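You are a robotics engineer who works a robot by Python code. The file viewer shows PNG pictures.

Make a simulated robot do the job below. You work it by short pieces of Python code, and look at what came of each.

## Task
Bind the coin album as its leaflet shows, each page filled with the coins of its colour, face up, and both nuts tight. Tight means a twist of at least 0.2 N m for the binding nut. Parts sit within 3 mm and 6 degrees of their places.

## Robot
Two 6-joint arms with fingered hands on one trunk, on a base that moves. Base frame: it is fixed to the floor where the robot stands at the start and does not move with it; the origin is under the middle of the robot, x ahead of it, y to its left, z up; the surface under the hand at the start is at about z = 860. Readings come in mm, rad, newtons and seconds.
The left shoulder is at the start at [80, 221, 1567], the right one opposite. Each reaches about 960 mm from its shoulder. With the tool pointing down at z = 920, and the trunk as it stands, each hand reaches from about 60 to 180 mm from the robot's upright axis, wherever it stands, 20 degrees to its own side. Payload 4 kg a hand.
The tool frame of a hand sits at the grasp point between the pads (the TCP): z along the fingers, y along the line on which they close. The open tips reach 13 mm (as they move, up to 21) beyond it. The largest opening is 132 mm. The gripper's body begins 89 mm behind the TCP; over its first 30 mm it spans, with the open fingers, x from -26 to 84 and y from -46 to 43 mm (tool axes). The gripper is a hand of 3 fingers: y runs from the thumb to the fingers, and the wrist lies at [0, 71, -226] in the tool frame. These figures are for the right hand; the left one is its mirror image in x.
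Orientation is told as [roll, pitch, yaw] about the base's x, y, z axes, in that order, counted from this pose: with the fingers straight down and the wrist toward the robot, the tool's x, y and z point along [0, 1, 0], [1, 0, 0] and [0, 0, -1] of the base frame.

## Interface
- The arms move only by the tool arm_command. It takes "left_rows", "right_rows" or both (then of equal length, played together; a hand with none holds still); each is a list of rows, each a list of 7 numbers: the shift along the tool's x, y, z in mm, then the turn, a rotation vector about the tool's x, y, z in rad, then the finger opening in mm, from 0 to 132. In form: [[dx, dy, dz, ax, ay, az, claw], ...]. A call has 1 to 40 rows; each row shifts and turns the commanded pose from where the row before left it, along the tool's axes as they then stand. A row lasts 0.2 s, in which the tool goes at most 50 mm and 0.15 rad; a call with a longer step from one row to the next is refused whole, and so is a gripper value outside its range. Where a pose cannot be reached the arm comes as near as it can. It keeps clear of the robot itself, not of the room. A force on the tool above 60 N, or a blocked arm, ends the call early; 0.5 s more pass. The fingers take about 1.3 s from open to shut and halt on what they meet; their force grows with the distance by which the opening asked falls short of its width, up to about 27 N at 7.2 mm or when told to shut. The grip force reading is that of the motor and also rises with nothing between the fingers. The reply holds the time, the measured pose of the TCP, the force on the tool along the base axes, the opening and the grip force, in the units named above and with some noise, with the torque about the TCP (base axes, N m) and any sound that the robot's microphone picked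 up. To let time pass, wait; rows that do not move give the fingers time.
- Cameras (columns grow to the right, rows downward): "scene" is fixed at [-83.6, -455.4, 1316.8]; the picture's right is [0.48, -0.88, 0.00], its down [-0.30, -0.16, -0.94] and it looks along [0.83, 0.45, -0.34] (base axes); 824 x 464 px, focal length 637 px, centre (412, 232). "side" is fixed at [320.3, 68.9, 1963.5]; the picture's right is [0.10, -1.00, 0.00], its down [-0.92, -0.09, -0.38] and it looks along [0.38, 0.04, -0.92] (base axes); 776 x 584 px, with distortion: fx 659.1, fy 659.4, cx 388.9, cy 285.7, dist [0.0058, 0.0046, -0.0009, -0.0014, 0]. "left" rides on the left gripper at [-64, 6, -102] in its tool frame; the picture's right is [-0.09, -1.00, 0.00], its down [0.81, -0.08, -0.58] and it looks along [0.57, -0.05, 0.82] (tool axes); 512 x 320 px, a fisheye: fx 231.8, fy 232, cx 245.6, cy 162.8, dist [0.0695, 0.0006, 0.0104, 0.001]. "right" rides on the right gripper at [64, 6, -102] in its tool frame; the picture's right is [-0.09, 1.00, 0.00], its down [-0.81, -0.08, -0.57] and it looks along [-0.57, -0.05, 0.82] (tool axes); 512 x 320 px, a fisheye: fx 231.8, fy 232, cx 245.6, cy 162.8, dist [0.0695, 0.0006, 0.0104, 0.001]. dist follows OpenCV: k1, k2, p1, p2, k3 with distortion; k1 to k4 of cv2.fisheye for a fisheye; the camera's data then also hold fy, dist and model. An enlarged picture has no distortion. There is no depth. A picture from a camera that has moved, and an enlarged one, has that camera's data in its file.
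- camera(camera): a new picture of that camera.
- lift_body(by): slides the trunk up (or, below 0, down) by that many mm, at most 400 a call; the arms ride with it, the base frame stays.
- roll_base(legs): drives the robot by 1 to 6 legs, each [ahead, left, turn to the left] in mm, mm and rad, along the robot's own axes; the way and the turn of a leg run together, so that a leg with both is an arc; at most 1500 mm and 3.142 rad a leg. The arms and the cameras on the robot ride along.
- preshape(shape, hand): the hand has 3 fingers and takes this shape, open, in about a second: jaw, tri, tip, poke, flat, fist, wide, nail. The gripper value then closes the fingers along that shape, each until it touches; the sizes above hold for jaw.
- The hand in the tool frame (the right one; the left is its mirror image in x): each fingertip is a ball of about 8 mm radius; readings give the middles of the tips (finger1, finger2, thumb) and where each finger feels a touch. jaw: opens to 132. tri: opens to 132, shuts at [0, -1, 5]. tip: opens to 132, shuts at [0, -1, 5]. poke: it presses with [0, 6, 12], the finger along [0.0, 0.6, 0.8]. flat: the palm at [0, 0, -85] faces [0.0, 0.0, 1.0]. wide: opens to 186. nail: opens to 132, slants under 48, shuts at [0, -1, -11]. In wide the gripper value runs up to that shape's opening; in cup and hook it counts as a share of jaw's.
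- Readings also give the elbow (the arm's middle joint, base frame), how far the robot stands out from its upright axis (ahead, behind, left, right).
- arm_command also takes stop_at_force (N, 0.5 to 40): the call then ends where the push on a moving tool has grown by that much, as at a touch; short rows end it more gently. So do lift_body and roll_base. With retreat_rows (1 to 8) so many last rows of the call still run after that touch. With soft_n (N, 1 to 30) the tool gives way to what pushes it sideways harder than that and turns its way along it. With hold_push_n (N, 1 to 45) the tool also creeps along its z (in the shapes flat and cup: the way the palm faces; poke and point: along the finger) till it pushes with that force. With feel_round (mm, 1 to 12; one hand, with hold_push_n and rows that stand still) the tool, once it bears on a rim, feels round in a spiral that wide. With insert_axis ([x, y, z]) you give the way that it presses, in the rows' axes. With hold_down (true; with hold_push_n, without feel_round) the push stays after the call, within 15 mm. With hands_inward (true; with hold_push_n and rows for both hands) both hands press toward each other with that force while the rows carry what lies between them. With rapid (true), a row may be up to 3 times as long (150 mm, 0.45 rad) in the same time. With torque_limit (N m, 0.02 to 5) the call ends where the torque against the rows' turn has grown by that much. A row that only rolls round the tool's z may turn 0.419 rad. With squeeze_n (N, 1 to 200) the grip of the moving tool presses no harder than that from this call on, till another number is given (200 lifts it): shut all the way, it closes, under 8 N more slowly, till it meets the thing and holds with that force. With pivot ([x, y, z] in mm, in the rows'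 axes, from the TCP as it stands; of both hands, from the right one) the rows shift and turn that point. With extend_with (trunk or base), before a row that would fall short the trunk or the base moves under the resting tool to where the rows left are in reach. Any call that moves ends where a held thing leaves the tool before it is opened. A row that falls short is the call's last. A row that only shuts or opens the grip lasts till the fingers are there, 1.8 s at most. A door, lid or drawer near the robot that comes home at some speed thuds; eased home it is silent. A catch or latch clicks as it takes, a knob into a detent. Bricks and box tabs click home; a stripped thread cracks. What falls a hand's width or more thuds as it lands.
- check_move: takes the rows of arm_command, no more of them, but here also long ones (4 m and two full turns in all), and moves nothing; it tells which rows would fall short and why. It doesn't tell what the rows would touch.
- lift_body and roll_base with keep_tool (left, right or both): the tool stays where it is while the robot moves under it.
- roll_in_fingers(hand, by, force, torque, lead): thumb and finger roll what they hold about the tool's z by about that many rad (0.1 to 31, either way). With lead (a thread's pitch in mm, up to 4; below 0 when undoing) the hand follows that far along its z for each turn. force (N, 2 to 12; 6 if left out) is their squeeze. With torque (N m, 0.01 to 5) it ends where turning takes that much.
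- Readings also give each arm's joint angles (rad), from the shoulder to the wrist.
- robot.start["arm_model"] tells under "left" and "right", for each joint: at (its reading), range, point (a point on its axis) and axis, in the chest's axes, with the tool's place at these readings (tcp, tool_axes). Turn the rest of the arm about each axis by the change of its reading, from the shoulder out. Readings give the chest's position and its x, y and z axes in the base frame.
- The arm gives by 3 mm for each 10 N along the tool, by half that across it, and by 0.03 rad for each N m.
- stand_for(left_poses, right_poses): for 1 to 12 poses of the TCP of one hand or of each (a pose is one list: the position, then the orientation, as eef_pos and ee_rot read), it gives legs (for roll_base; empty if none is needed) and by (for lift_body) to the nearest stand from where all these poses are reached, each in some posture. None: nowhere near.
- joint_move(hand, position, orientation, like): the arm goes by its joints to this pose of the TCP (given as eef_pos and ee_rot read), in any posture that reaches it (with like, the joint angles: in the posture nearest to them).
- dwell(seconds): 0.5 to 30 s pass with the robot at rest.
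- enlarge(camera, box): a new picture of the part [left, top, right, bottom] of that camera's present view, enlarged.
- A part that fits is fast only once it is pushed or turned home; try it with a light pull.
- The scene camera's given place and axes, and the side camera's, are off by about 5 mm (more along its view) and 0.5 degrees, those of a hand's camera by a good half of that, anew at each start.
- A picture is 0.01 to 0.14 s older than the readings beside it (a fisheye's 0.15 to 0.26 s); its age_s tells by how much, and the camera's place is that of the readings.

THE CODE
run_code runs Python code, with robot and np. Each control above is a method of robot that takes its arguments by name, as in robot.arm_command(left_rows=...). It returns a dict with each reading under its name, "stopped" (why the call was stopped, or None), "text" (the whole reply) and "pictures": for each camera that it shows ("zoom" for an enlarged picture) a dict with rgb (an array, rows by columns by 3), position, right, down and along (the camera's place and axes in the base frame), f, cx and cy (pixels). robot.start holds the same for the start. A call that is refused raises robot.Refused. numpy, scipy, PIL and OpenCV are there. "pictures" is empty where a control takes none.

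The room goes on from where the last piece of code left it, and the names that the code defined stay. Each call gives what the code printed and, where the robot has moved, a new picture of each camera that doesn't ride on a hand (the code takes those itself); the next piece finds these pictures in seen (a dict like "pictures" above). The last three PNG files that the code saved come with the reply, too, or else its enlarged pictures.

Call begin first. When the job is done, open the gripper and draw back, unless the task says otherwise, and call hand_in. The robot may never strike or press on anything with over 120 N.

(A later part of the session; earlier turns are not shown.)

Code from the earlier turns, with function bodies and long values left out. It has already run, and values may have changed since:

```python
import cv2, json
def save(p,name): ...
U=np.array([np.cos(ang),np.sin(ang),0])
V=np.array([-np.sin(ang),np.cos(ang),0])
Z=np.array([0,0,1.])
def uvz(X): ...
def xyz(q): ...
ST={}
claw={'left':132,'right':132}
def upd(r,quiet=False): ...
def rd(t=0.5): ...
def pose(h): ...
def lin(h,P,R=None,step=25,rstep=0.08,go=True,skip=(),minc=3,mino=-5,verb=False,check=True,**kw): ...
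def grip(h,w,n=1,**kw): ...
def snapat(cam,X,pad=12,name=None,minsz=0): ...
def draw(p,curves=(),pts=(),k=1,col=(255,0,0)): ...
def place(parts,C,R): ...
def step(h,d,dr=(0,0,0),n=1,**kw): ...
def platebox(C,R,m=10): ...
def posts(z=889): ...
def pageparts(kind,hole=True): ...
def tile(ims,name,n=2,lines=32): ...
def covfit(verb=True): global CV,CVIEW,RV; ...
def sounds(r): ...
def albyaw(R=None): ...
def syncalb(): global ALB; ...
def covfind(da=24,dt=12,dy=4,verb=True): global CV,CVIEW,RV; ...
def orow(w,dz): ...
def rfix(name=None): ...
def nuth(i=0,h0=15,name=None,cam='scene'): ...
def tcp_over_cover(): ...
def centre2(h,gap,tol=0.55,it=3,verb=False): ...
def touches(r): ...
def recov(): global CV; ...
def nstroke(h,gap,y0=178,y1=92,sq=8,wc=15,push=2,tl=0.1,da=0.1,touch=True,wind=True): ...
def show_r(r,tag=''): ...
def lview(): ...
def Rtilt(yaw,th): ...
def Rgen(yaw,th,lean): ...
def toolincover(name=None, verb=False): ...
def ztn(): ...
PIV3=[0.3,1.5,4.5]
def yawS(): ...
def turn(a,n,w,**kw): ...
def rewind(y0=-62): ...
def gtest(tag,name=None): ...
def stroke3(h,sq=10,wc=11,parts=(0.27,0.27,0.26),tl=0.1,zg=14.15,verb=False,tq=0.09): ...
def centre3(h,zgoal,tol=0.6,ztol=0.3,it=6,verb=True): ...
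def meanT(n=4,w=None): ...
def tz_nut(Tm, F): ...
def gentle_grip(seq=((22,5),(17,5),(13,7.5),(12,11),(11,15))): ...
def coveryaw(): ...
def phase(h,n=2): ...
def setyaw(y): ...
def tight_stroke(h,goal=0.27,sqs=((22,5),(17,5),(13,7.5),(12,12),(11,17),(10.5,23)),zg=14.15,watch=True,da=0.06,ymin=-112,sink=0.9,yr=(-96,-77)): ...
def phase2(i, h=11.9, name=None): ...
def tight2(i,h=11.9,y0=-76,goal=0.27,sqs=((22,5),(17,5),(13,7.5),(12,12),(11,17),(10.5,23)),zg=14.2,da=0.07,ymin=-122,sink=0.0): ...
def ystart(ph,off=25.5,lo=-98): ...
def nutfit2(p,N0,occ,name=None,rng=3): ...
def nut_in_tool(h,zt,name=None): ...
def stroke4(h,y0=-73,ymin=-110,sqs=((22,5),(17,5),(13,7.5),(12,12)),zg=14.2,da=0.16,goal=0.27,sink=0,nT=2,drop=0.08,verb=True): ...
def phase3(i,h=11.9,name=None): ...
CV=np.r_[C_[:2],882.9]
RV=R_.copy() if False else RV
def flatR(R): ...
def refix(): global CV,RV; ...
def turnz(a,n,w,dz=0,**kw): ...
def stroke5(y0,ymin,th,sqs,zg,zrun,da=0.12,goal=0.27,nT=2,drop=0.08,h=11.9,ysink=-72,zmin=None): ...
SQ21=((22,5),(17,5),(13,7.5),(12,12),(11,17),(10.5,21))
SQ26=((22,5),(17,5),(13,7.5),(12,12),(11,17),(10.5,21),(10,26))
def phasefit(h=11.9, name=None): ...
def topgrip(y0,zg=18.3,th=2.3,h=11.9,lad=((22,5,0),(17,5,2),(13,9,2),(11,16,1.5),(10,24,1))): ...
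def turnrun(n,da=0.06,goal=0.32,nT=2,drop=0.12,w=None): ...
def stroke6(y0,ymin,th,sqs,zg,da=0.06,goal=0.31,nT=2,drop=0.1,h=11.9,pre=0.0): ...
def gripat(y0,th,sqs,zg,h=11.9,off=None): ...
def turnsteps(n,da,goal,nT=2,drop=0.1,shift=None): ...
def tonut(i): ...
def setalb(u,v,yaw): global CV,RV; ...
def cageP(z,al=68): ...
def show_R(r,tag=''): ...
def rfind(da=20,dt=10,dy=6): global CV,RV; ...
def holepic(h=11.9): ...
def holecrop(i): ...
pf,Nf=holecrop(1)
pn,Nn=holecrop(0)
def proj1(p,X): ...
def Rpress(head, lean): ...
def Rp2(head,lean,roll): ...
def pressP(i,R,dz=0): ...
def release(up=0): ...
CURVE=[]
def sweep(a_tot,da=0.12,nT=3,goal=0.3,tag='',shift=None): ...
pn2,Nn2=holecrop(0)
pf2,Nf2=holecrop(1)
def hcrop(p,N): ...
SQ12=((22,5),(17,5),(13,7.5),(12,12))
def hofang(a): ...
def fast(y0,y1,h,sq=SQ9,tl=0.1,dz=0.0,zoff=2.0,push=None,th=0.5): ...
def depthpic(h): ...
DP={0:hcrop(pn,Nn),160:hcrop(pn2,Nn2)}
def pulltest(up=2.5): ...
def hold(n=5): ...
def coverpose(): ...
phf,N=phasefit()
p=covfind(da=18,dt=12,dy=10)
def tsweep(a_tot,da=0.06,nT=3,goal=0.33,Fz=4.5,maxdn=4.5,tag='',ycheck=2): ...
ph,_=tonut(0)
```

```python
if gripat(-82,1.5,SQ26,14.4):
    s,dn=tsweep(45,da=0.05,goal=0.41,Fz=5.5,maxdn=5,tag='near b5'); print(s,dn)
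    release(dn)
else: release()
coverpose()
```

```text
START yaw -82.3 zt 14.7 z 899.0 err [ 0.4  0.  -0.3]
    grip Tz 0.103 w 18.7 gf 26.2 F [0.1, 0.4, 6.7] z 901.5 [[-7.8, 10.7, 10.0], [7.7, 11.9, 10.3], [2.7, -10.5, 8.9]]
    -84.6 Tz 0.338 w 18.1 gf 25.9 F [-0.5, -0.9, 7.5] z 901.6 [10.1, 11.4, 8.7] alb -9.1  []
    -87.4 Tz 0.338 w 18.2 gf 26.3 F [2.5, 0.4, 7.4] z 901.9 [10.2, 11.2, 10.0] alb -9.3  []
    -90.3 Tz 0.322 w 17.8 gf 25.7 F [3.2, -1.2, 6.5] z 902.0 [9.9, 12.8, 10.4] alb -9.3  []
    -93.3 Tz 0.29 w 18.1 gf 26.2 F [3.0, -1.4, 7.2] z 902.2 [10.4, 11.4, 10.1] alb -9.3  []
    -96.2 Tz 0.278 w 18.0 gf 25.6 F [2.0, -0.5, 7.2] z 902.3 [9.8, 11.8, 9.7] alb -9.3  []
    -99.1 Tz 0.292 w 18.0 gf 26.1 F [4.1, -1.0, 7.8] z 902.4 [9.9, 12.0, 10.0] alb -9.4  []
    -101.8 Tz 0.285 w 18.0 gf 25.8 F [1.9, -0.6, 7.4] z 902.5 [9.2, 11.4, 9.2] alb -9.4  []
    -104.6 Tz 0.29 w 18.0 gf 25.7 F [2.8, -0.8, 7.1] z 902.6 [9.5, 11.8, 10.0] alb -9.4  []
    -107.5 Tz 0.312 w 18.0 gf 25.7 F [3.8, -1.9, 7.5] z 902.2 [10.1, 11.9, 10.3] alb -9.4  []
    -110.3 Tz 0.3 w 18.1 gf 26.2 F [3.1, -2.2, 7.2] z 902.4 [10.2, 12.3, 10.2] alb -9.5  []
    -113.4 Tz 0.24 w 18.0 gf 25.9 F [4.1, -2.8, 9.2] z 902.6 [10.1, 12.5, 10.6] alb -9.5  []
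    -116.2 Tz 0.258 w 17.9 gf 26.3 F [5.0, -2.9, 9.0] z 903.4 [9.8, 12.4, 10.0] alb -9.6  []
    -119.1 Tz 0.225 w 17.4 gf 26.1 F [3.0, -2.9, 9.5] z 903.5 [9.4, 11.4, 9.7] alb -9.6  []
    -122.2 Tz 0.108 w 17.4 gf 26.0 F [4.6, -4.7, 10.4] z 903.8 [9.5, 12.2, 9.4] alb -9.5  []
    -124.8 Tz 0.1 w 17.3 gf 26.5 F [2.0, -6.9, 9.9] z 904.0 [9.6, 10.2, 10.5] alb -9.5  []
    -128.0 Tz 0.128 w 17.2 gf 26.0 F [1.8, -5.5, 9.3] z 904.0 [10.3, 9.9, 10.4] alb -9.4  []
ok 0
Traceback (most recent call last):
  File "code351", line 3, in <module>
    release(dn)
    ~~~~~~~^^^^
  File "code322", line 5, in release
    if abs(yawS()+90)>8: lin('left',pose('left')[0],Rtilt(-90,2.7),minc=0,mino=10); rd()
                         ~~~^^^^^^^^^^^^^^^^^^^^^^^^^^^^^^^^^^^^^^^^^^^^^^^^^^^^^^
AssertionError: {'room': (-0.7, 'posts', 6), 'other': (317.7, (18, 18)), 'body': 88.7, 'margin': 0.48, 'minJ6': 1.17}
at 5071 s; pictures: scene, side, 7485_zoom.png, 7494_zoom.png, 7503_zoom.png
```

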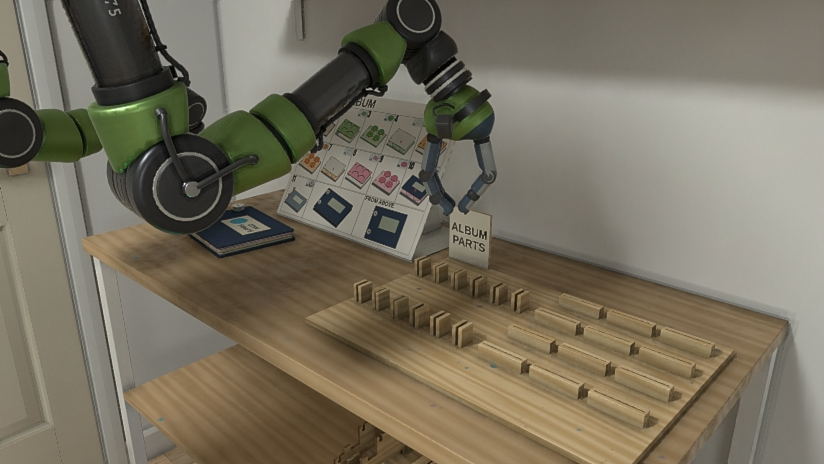

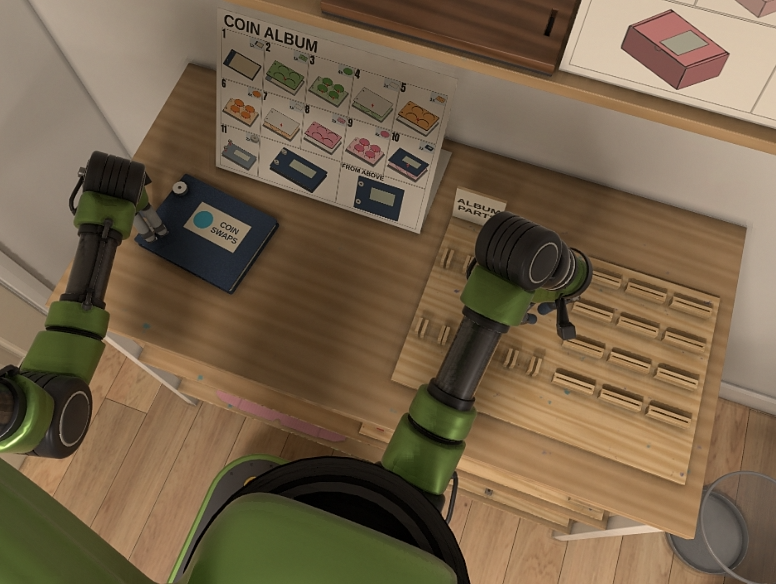

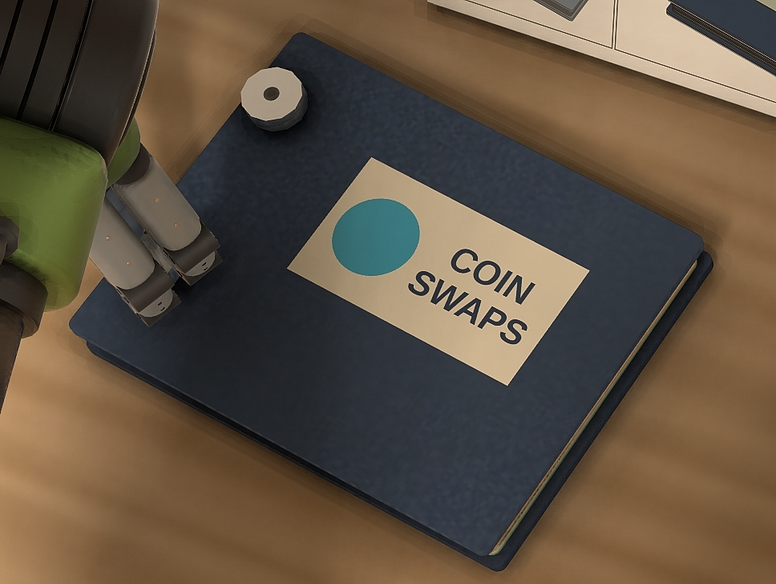

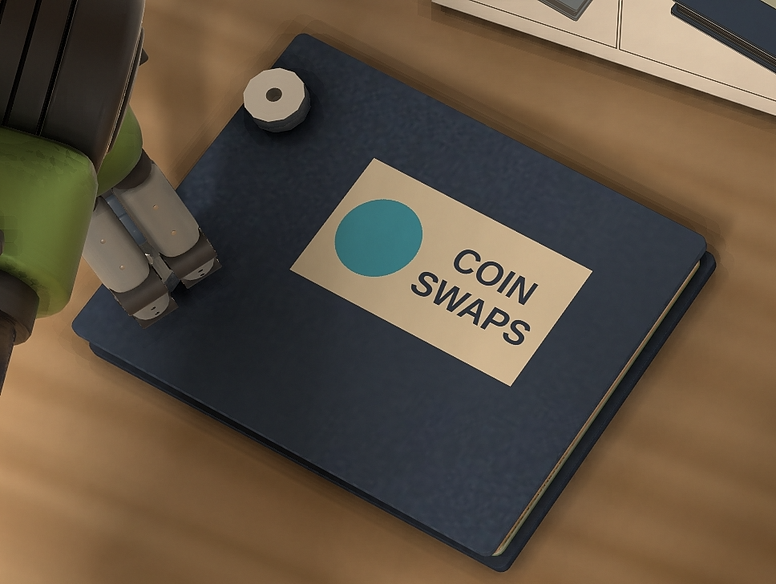

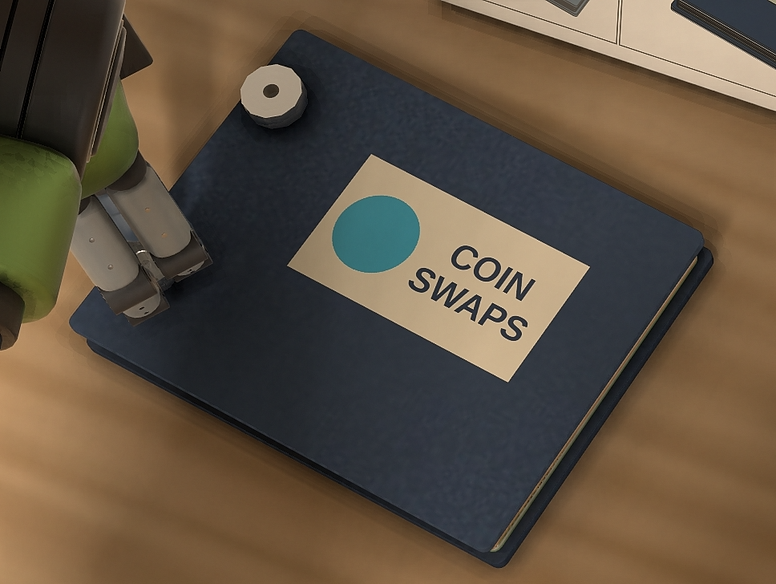

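```python
print(ztn(),ST['left_width'],ST['left_contact_force'])
def release(up=0):
    if up: r=step('left',Z*up,n=3)
    grip('left',30); step('left',Z*3,n=2); rd(); step('left',Z*max(0,25-ztn()),n=3); rd()
    if abs(yawS()+90)>8: lin('left',pose('left')[0],Rtilt(-90,2.7),minc=-3,mino=10); rd()
    ph,N=phasefit(name='a.png'); covfit(); syncalb(); print('  REL',round((ph-albyaw(RV))%30,1)); return ph
release(); coverpose()
```

```text
18.8 30.1 [-0.4, 0.1, 0.0]
  phase 8.6 inl 106 med 0.16 top [677.3 747.8 895.3]
  cover [706.82 653.91] yaw -9.32 261 0.15
  REL 17.9
  coverpose [706.66 653.79 883.18] [ 0.15 -0.14  0.28 -0.1  -0.18 -0.04] 528 0.22
at 5077 s; pictures: scene, side, a.png
```

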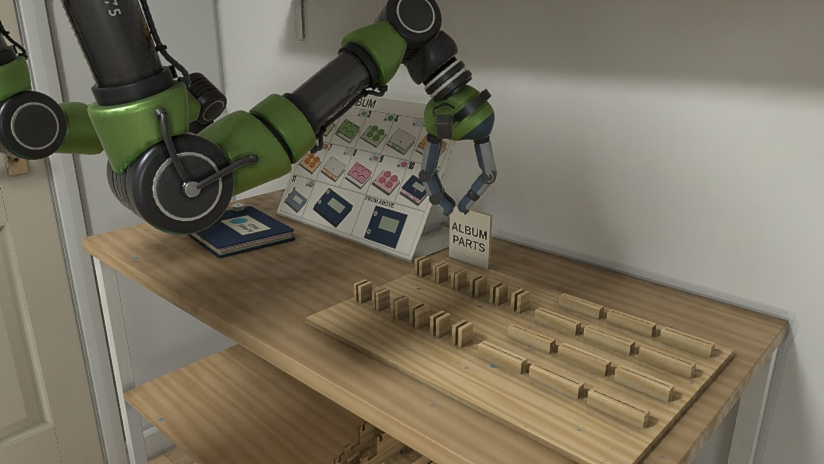

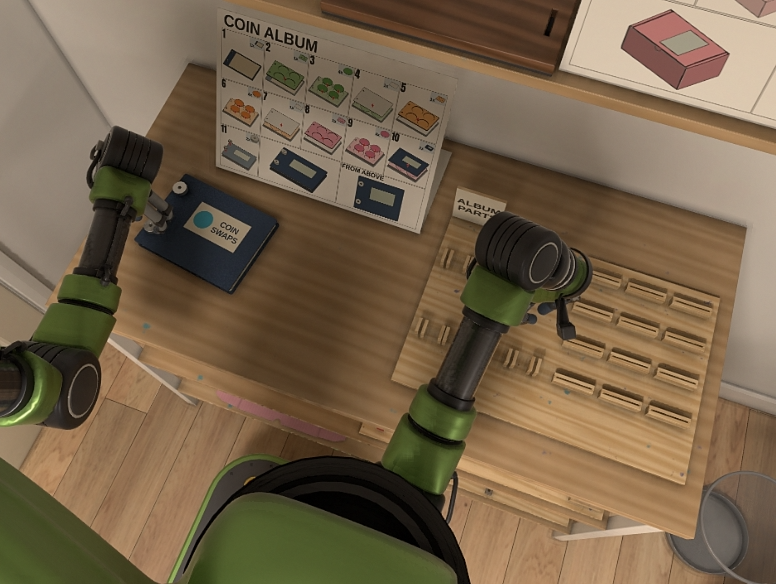

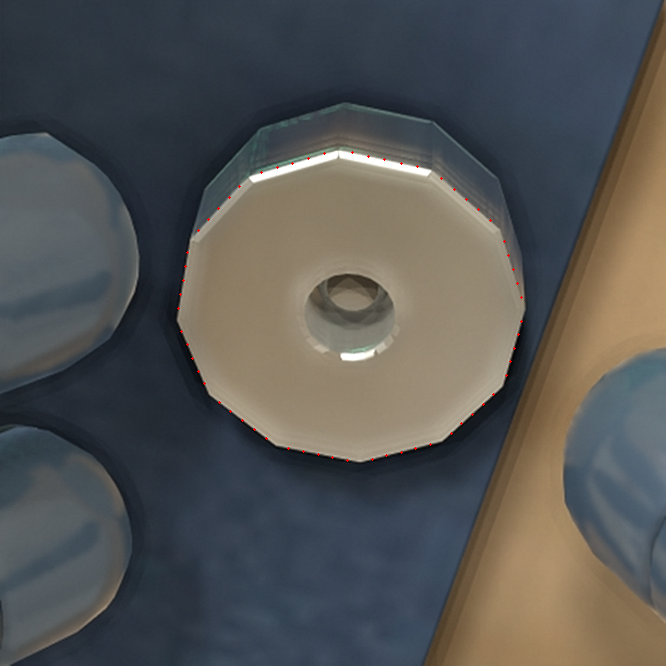

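```python
for y in (-93,-78):
    gripat(y,1.5,SQ12,13.8); Tm,r=meanT(8); print('   mean Tz',Tm[2].round(3),'w',r['left_width'])
grip('left',30); step('left',Z*10,n=3); rd(); phasefit()
```

```text
START yaw -92.7 zt 14.1 z 898.4 err [ 0.3  0.2 -0.3]
    grip Tz 0.013 w 18.1 gf 8.2 F [0.3, -0.1, -0.5] z 898.4 [[-7.5, 10.9, 4.7], [6.8, 13.3, 5.1], [-0.1, -9.8, 3.6]]
   mean Tz 0.028 w 18.1
START yaw -78.5 zt 13.8 z 898.1 err [-0.   0.1 -0. ]
    grip Tz -0.047 w 18.5 gf 12.3 F [0.0, -0.3, -0.4] z 898.8 [[-6.2, 12.7, 5.0], [7.7, 12.3, 4.4], [-1.6, -9.3, 2.5]]
   mean Tz -0.054 w 18.5
  phase 8.5 inl 107 med 0.3 top [677.1 747.1 895.3]
at 5111 s; pictures: scene, side, 7567_zoom.png, 7570_zoom.png, 7589_zoom.png
```

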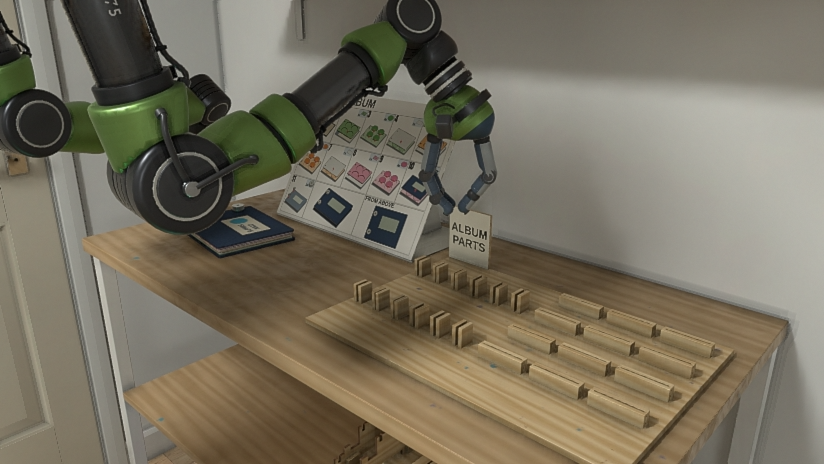

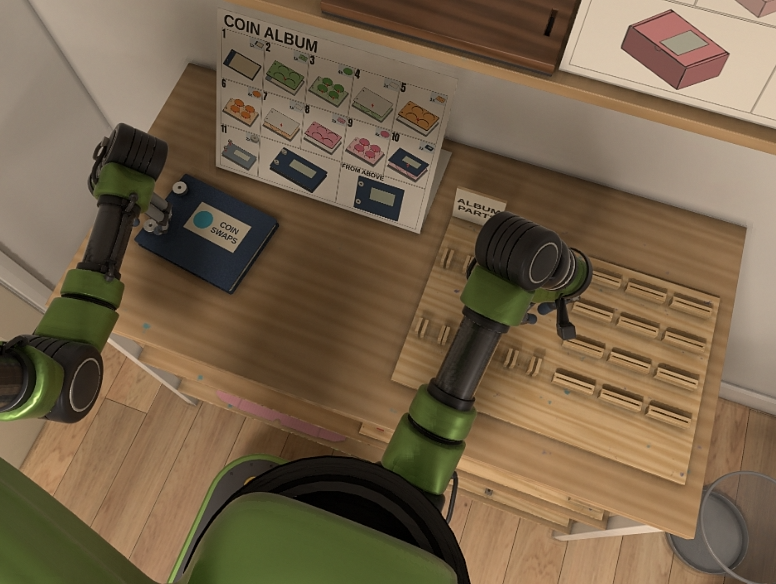

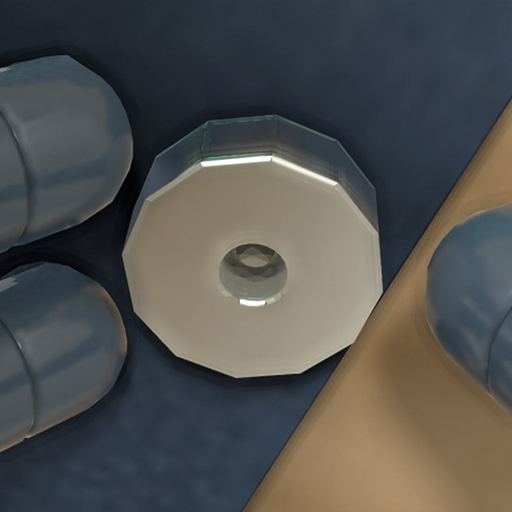

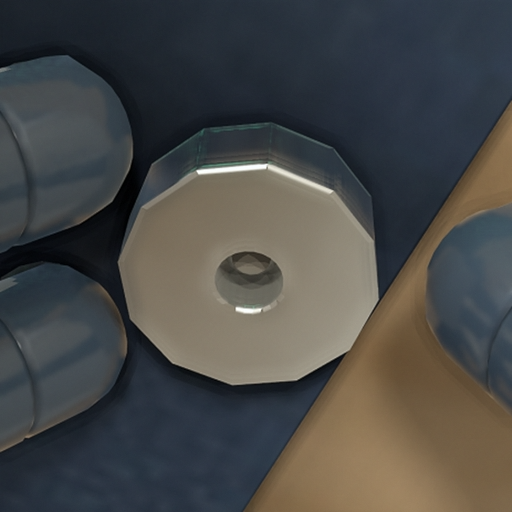

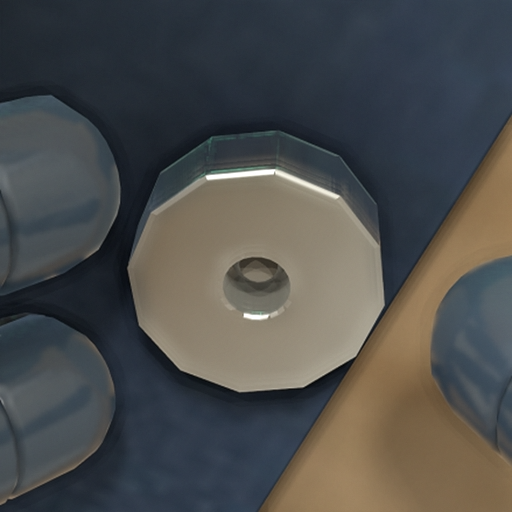

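```python
if gripat(-83,2.0,SQ26,13.6):
    r=step('left',-Z*1.2,n=2); show_r(r,'dn')
    print(turnsteps(5,-0.03,0.25,nT=5))
release(1.2)
```

```text
START yaw -82.6 zt 13.4 z 897.7 err [-0.4 -0.5  0.2]
    grip Tz -0.06 w 17.9 gf 25.8 F [-0.6, 1.4, 0.1] z 897.6 [[-7.6, 11.6, 3.5], [7.1, 12.2, 4.9], [-1.0, -8.8, 3.5]]
dn t 5127.2 w 17.9 gf 26.0 F [0.1, -0.2, 0.1] T [0.0, 0.05, -0.05] z 897.4 [5.4, 5.2, 2.8] RF [-0.3, -0.3, -1.0]  []
    -81.5 Tz -0.117 w 17.8 gf 26.1 F [0.2, 1.5, -0.5] z 896.8 [(-7.5, 3.8), (7.5, 5.0), (-1.6, 3.4)] RF [0.8, -0.5, -0.4]  []
    -79.6 Tz -0.185 w 18.1 gf 26.0 F [-0.5, 1.0, 0.1] z 896.8 [(-8.6, 4.2), (8.0, 5.2), (-0.4, 2.5)] RF [0.0, 0.0, -0.4]  []
    -78.2 Tz -0.24 w 18.1 gf 26.0 F [0.6, -0.7, 0.0] z 896.4 [(-6.5, 4.3), (9.2, 4.7), (-1.4, 2.9)] RF [-0.2, -0.7, -0.9]  []
    -76.4 Tz -0.298 w 18.1 gf 25.7 F [-0.7, 1.0, 0.6] z 896.4 [(-8.3, 4.3), (9.0, 5.8), (-0.3, 3.5)] RF [-0.1, 0.4, 0.7]  []
('tight', 0.298)
  phase 9.7 inl 106 med 0.32 top [676.5 747.3 895.3]
  cover [708.01 654.06] yaw -8.68 262 0.14
  REL 18.4
at 5143 s; pictures: scene, side, a.png
```

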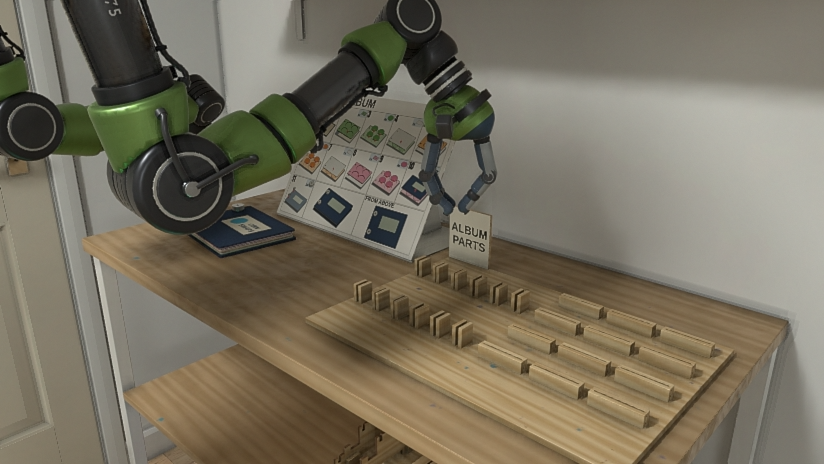

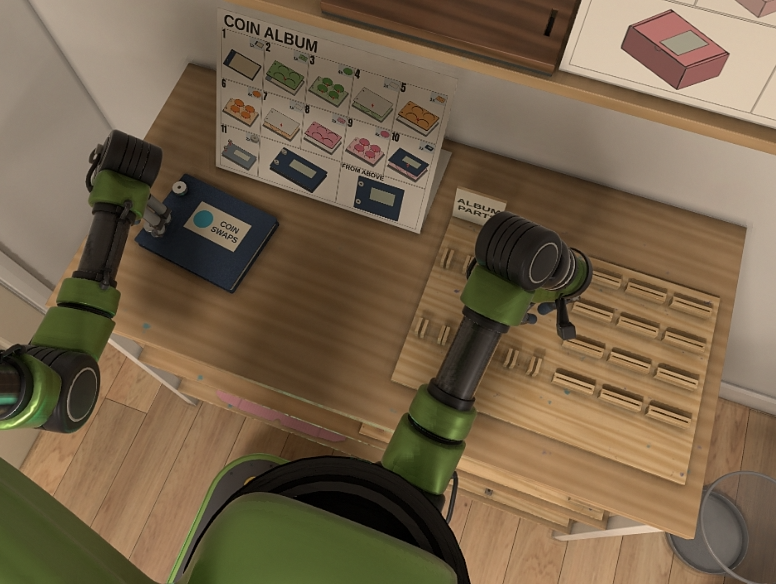

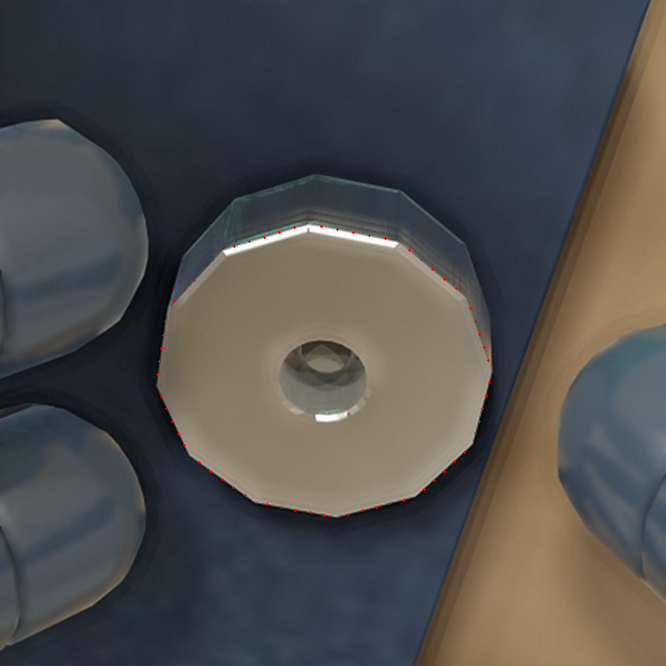

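```python
ph,_=tonut(1); print('REL',(ph-albyaw(RV))%30)
if gripat(-100,1.5,SQ26,13.6):
    s,dn=tsweep(34,da=0.05,goal=0.36,Fz=5.5,maxdn=4.5,tag='far c1'); print(s,dn)
    release(dn)
else: release()
coverpose()
```

```text
phase 16.5 inl 106 med 0.36 top [765.9 734.  895.3]
REL 25.171168593808304
START yaw -99.7 zt 14.3 z 898.6 err [-0.1  0.2 -0.7]
    grip Tz 0.04 w 17.7 gf 18.8 F [1.0, 0.7, 0.0] z 898.4 [[-8.0, 11.0, 4.5], [6.8, 12.9, 5.4], [0.2, -8.9, 4.0]]
    -102.4 Tz 0.145 w 17.9 gf 26.0 F [1.5, -0.1, 1.0] z 897.8 [4.3, 4.8, 2.4] alb -8.7  []
    -105.0 Tz 0.198 w 18.0 gf 25.4 F [1.7, -1.0, 2.1] z 897.6 [5.6, 5.1, 2.5] alb -8.7  []
    -107.8 Tz 0.275 w 18.4 gf 26.2 F [2.1, -0.8, 2.1] z 897.5 [4.1, 4.2, 2.6] alb -8.7  []
    -110.7 Tz 0.28 w 18.6 gf 26.4 F [2.3, -0.1, 4.6] z 897.8 [3.3, 4.0, 3.2] alb -8.7  []
    -113.7 Tz 0.29 w 18.6 gf 25.9 F [2.6, 0.6, 5.4] z 897.8 [3.7, 4.2, 3.2] alb -8.7  []
    -116.5 Tz 0.3 w 18.6 gf 26.0 F [1.9, 0.0, 7.2] z 897.6 [3.6, 4.0, 2.7] alb -8.7  []
    -119.3 Tz 0.32 w 18.5 gf 25.8 F [1.7, -1.5, 7.2] z 897.6 [4.6, 3.8, 2.8] alb -8.7  []
    -122.3 Tz 0.318 w 18.5 gf 26.2 F [1.9, 0.3, 6.3] z 897.6 [3.6, 4.4, 3.2] alb -8.8  []
    -125.0 Tz 0.322 w 18.5 gf 26.1 F [1.6, -0.8, 5.3] z 896.5 [3.9, 3.8, 3.2] alb -8.8  []
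    -127.9 Tz 0.32 w 18.5 gf 26.3 F [2.1, -1.1, 7.3] z 896.4 [4.0, 3.9, 2.8] alb -8.8  []
    -130.6 Tz 0.345 w 18.5 gf 25.7 F [0.3, -1.4, 6.3] z 896.5 [3.8, 4.5, 3.3] alb -8.8  []
    -133.2 Tz 0.4 w 18.6 gf 25.8 F [0.1, -1.8, 5.1] z 896.4 [4.0, 3.9, 2.7] alb -8.9  []
tight 4.5
  phase 16.9 inl 105 med 0.35 top [767.3 735.  895.3]
  cover [700.46 660.84] yaw -14.21 240 0.11
  REL 1.2
  coverpose [700.24 660.7  883.27] [ 0.19 -0.17  0.37 -0.17 -0.24 -0.01] 507 0.24
at 5199 s; pictures: scene, side, a.png
```

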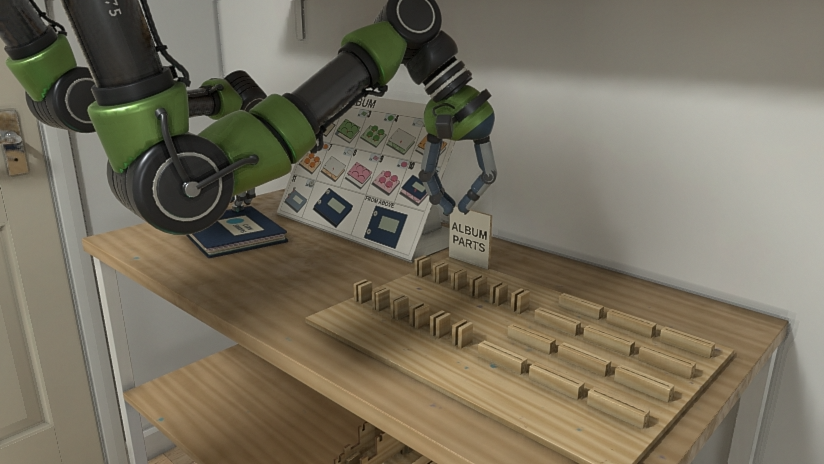

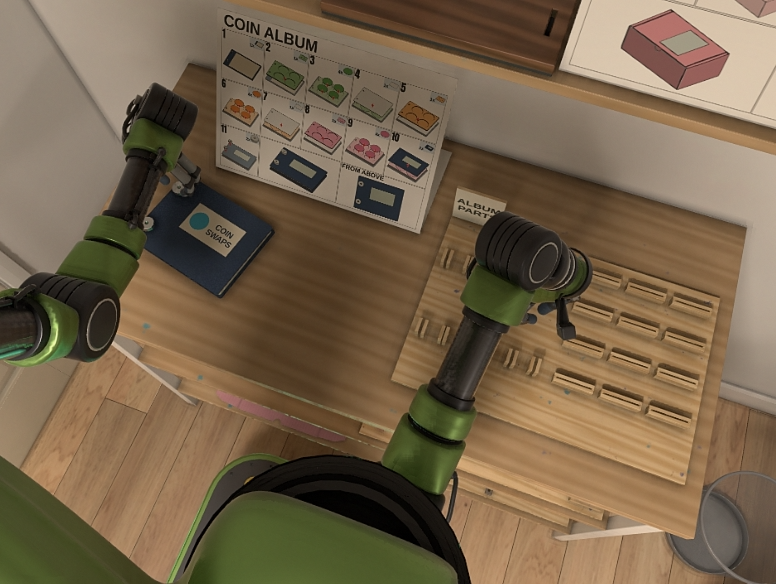

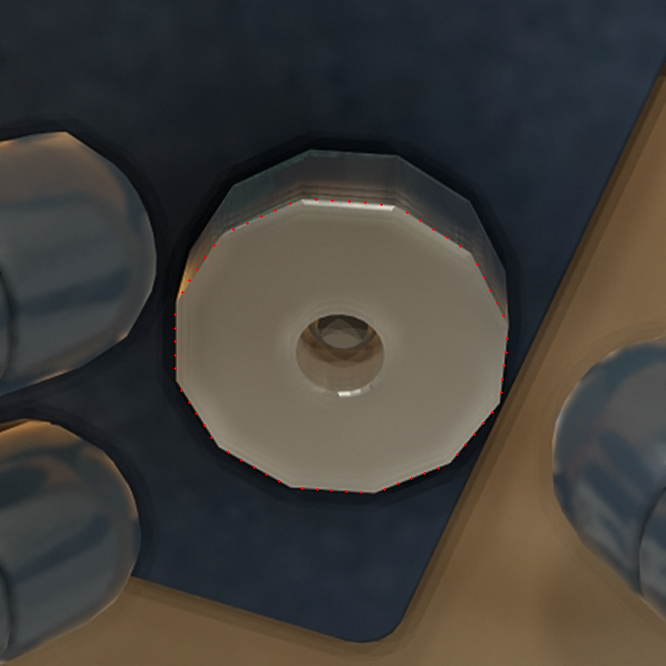

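```python
pf3,Nf3=holecrop(1); pn3,Nn3=holecrop(0)
tile([hcrop(*a) for a in ((pn,Nn),(pn3,Nn3),(pf2,Nf2),(pf3,Nf3))],'b.png',n=2,lines=50)
def edges(im):
    g=im.astype(float).mean(2); col=g[:,305:335].mean(1); d=np.gradient(cv2.GaussianBlur(col[:,None],(1,0),0,sigmaY=2)[:,0] if False else np.convolve(col,np.ones(5)/5,'same'))
    def pk(a,b,s):
        i=a+np.argmax(s*d[a:b]); w=np.clip(s*d[i-5:i+6],0,None); return float((np.arange(i-5,i+6)*w).sum()/w.sum())
    t=pk(75,110,-1); e=pk(235,295,-1); return round(t,1),round(e,1),round(e-t,1)
for nm,a in (('near stop',(pn,Nn)),('near -160',(pn2,Nn2)),('near now',(pn3,Nn3)),('far -137',(pf,Nf)),('far -156',(pf2,Nf2)),('far now',(pf3,Nf3))):
    d=a[1]-a[0]['position']; print(nm,edges(hcrop(*a)),uvz(d/np.linalg.norm(d)).round(4))
print('b270',edges(DP['b270']))
```

```text
phase 16.9 inl 107 med 0.14 top [765.4 735.7 894.5]
   view [ 0.49 -0.01 -0.87] 136.3 1910.0
  phase 4.5 inl 106 med 0.34 top [678.4 756.6 895.3]
   view [ 0.51 -0.01 -0.86] 134.6 1910.0
near stop (92.5, 265.4, 172.9) [ 0.5  -0.02 -0.87]
near -160 (93.9, 256.1, 162.2) [ 0.5  -0.01 -0.86]
near now (95.2, 267.0, 171.8) [ 0.51 -0.01 -0.86]
far -137 (93.8, 267.3, 173.5) [ 0.5  -0.01 -0.87]
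far -156 (92.9, 267.2, 174.2) [ 0.5  -0.02 -0.87]
far now (91.1, 272.1, 181.0) [ 0.49 -0.02 -0.87]
b270 (96.8, 242.8, 146.0)
at 5209 s; pictures: scene, side, b.png
```

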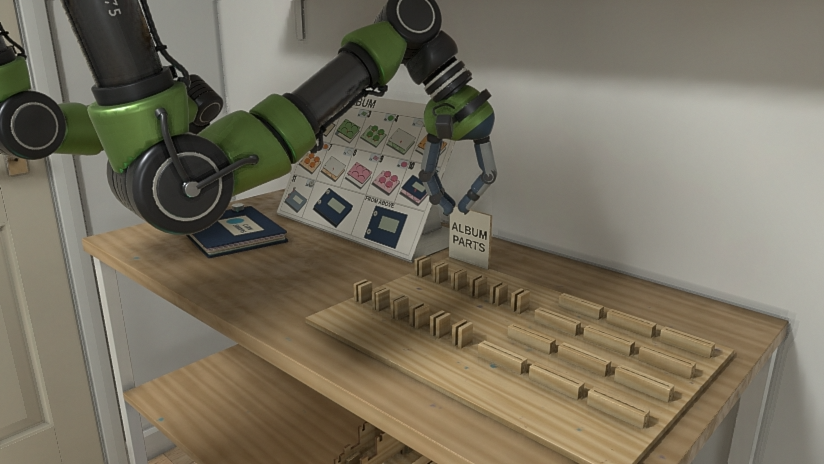

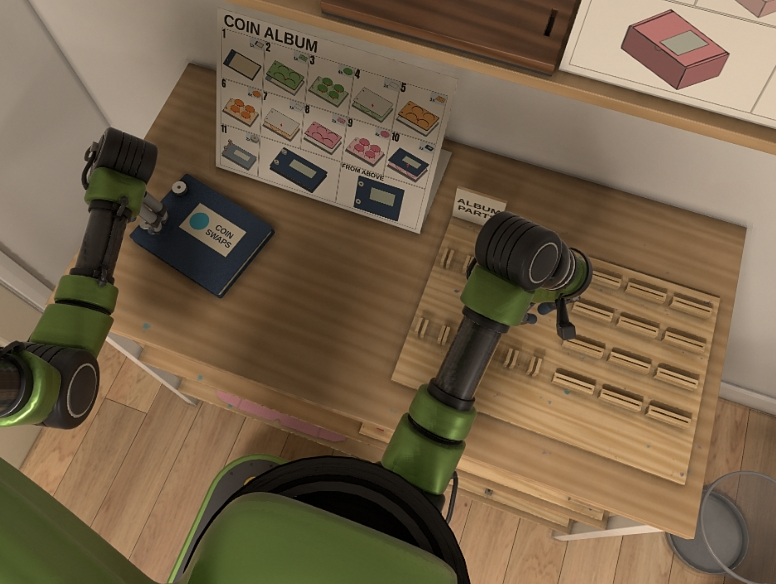

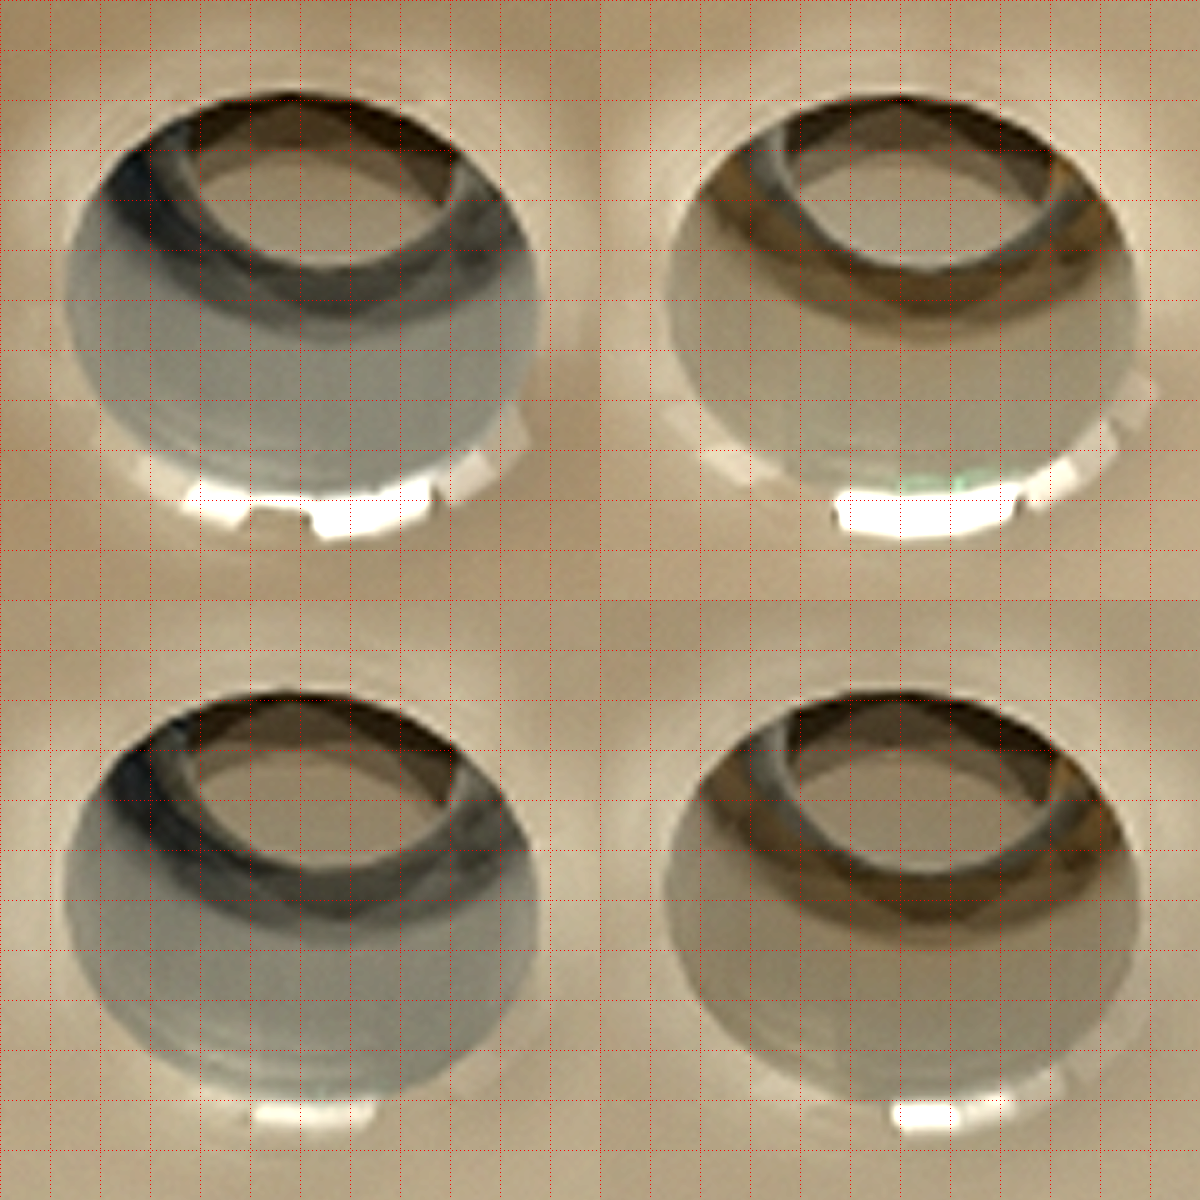

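```python
for nm,a in (('near stop',(pn,Nn)),('near -160',(pn2,Nn2)),('near now',(pn3,Nn3)),('far -137',(pf,Nf)),('far -156',(pf2,Nf2)),('far now',(pf3,Nf3))):
    d=a[1]-a[0]['position']; d/=np.linalg.norm(d); ca=-d[2]; sa=np.sqrt(1-ca**2); t,e,de=edges(hcrop(*a))
    im=hcrop(*a).astype(float).mean(2); row=im[295:305].mean(0); g=np.gradient(np.convolve(row,np.ones(5)/5,'same'))
    l=50+np.argmin(g[50:90]); r_=515+np.argmax(g[515:560]); s=70.2
    print(nm,'sin',round(sa,4),'hole width',r_-l,'D',round(((3.37+2.05)*ca-de/s)/sa,3))
```

```text
near stop sin 0.5011 hole width 471 D 4.445
near -160 sin 0.5021 hole width 467 D 4.733
near now sin 0.5098 hole width 475 D 4.346
far -137 sin 0.4984 hole width 475 D 4.469
far -156 sin 0.5007 hole width 475 D 4.414
far now sin 0.4948 hole width 475 D 4.308
at 5209 s; pictures: none, as the robot has not moved
```

```python
def unwind(target=0.1):
    for k in range(6):
        Tm,r=meanT(2)
        if Tm[2]<target: break
        turn(-min(0.06,max(0.02,(Tm[2]-0.05)/2.6)),2,claw['left'])
    print('   unwound',Tm[2].round(3),round(yawS(),1))
print('REL',(4.5-albyaw(RV))%30)
if gripat(-97,2.2,SQ26,13.4):
    s,dn=tsweep(26,da=0.035,goal=0.42,Fz=5.5,maxdn=4.0,tag='near c1',ycheck=3); print(s,dn)
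    unwind(); release(dn)
else: release()
coverpose()
```

```text
REL 18.710162557505623
START yaw -97.1 zt 13.6 z 897.9 err [ 0.2 -0.5 -0.2]
    grip Tz 0.04 w 17.9 gf 17.6 F [0.9, -2.1, 0.1] z 897.8 [[-8.0, 10.0, 3.6], [7.5, 12.9, 4.2], [-0.4, -8.7, 3.0]]
    -98.9 Tz 0.128 w 18.4 gf 25.9 F [2.3, -0.3, 1.9] z 897.7 [3.8, 4.4, 2.5] alb -14.2  []
    -100.9 Tz 0.202 w 18.4 gf 26.2 F [0.6, 0.3, 1.3] z 897.6 [4.5, 5.1, 3.1] alb -14.2  []
    -102.8 Tz 0.29 w 18.6 gf 25.6 F [0.0, 0.0, 5.2] z 897.4 [4.3, 4.1, 2.2] alb -14.2  []
    -104.3 Tz 0.322 w 18.8 gf 26.3 F [1.4, -0.8, 4.5] z 896.8 [3.6, 4.0, 2.9] alb -14.2  []
    -106.7 Tz 0.335 w 19.1 gf 25.6 F [0.7, -0.2, 5.7] z 896.5 [3.9, 3.7, 2.8] alb -14.2  []
    -108.6 Tz 0.38 w 19.2 gf 26.0 F [-0.3, -1.3, 2.7] z 896.6 [3.2, 3.6, 3.2] alb -14.3  []
    -110.5 Tz 0.358 w 19.7 gf 25.5 F [0.6, 0.3, 5.8] z 896.4 [3.8, 3.9, 2.1] alb -14.3  []
    -113.0 Tz 0.048 w 12.2 gf 11.5 F [-2.9, 4.6, 10.8] z 897.8 [] alb -14.3  []
soft 4.0
   unwound 0.075 -113.1
  phase 0.4 inl 100 med 0.3 top [682.5 754.3 894.5]
  cover [702.35 658.08] yaw -15.41 265 0.16
  REL 15.8
  coverpose [702.15 658.03 883.18] [ 0.1  -0.18  0.28 -0.13 -0.22 -0.06] 527 0.2
at 5253 s; pictures: scene, side, a.png
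```

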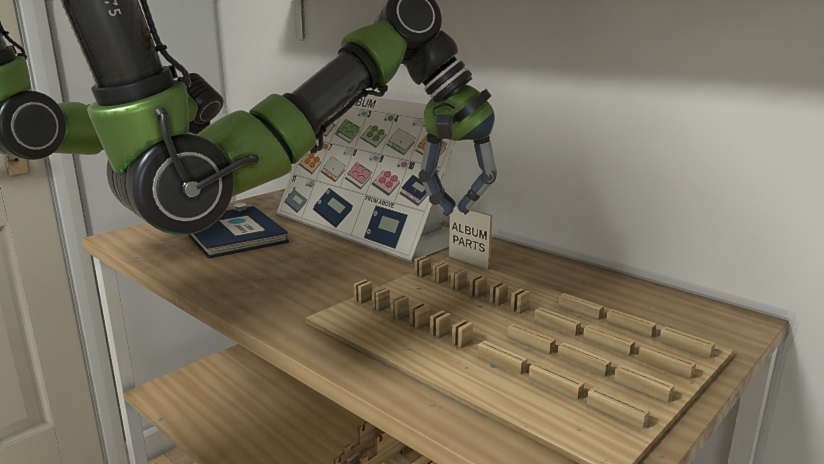

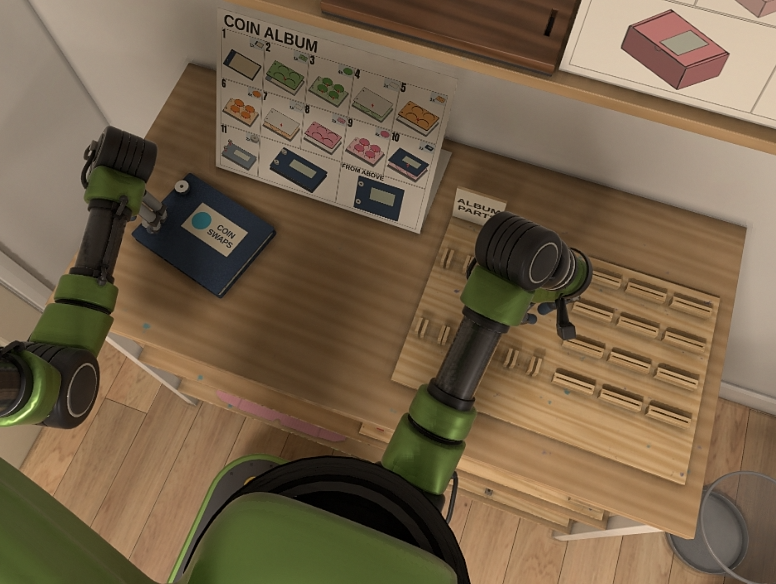

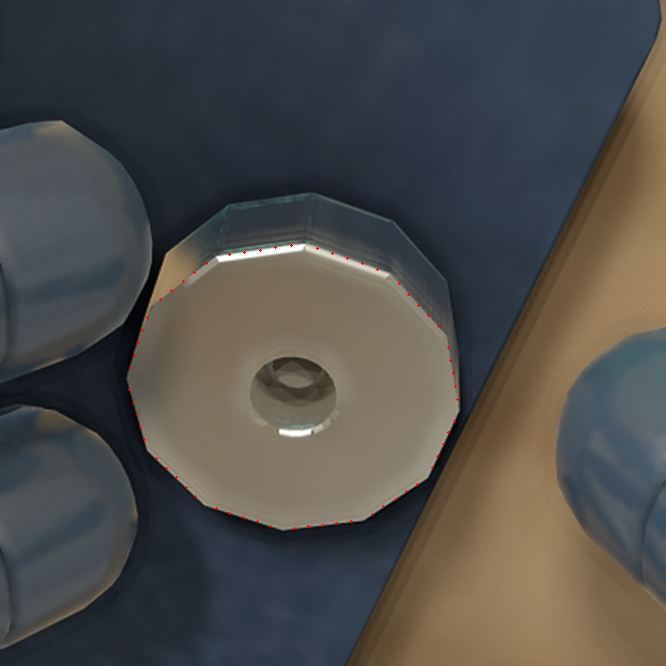

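```python
if gripat(-93,2.0,SQ21,13.5):
    for k in range(8):
        R=pose('left')[1]; ax=R.T@Z; d=R.T@(U*0.35-V*2.85); a=np.radians(2.05+(1.5 if k==0 else 0))
        r=upd(robot.arm_command(left_rows=[[*map(float,d/2),*map(float,ax*a/2),claw['left']]]*2,pivot=PIV3,stop_at_force=10)); show_r(r,round(yawS()))
        if r['stopped'] or r['left_width']<15 or r['left_contact_force'][2]>5: break
grip('left',30); step('left',Z*3,n=2); rd(); step('left',Z*max(0,24-ztn()),n=3); rd(); ph,N=phasefit()
setalb(uvz(N)[0]+45,uvz(N)[1]-88,-1); p=covfind(da=15,dt=12,dy=8); syncalb(); covfit(); syncalb(); print('near REL',(ph-albyaw(RV))%30); coverpose()
save(draw(p,[place(pageparts('cover'),CV,RV)[0]],k=1.2),'b.png')
```

```text
START yaw -93.1 zt 13.7 z 898.0 err [ 0.   0.2 -0.2]
    grip Tz -0.023 w 17.5 gf 21.2 F [0.2, 0.9, 0.0] z 897.9 [[-7.4, 11.5, 5.1], [7.6, 12.0, 5.3], [0.0, -8.9, 3.5]]
-90 t 5270.3 w 17.5 gf 21.6 F [-0.9, 2.7, 0.4] T [0.01, 0.03, -0.08] z 896.4 [3.8, 5.0, 2.5] RF [0.4, 0.3, 0.1]  []
-88 t 5271.1 w 17.5 gf 21.1 F [-0.5, 2.4, 0.3] T [0.0, 0.03, -0.19] z 898.2 [4.5, 4.2, 2.7] RF [-0.6, 0.5, 0.4]  []
-86 t 5271.9 w 17.5 gf 20.7 F [0.0, 2.2, 0.7] T [-0.04, 0.0, -0.24] z 899.0 [4.4, 4.9, 2.6] RF [0.1, 0.0, -0.4]  []
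-84 t 5272.8 w 17.5 gf 21.2 F [-0.8, 1.3, 1.0] T [-0.03, -0.02, -0.19] z 898.3 [4.7, 4.6, 3.3] RF [-0.8, -1.4, 0.2]  []
-82 t 5273.6 w 17.5 gf 21.1 F [-1.0, 2.9, -0.2] T [-0.01, -0.03, -0.23] z 897.7 [5.9, 5.0, 3.6] RF [0.4, 0.5, 0.3]  []
-80 t 5274.4 w 17.5 gf 20.9 F [-1.2, 3.3, 0.5] T [0.02, 0.03, -0.24] z 897.5 [5.0, 4.4, 3.1] RF [0.1, -0.2, 0.4]  []
-78 t 5275.2 w 17.5 gf 20.9 F [-1.2, 1.2, -0.2] T [-0.03, 0.01, -0.27] z 897.1 [4.9, 5.2, 2.6] RF [-0.9, -0.5, -0.2]  []
-76 t 5276.0 w 17.5 gf 20.5 F [0.1, 0.9, -0.5] T [0.0, 0.01, -0.13] z 898.9 [4.7, 5.2, 3.2] RF [0.0, 0.3, 0.6]  []
  phase 11.5 inl 107 med 0.44 top [686.3 732.6 895.3]
  cover [723.77 641.12] yaw -4.69 254 0.15
  cover [723.73 641.11] yaw -4.7 257 0.14
near REL 16.152460511728545
  coverpose [723.57 641.04 883.16] [ 0.08 -0.15  0.26 -0.08 -0.2  -0.05] 532 0.26
at 5280 s; pictures: scene, side, b.png
```

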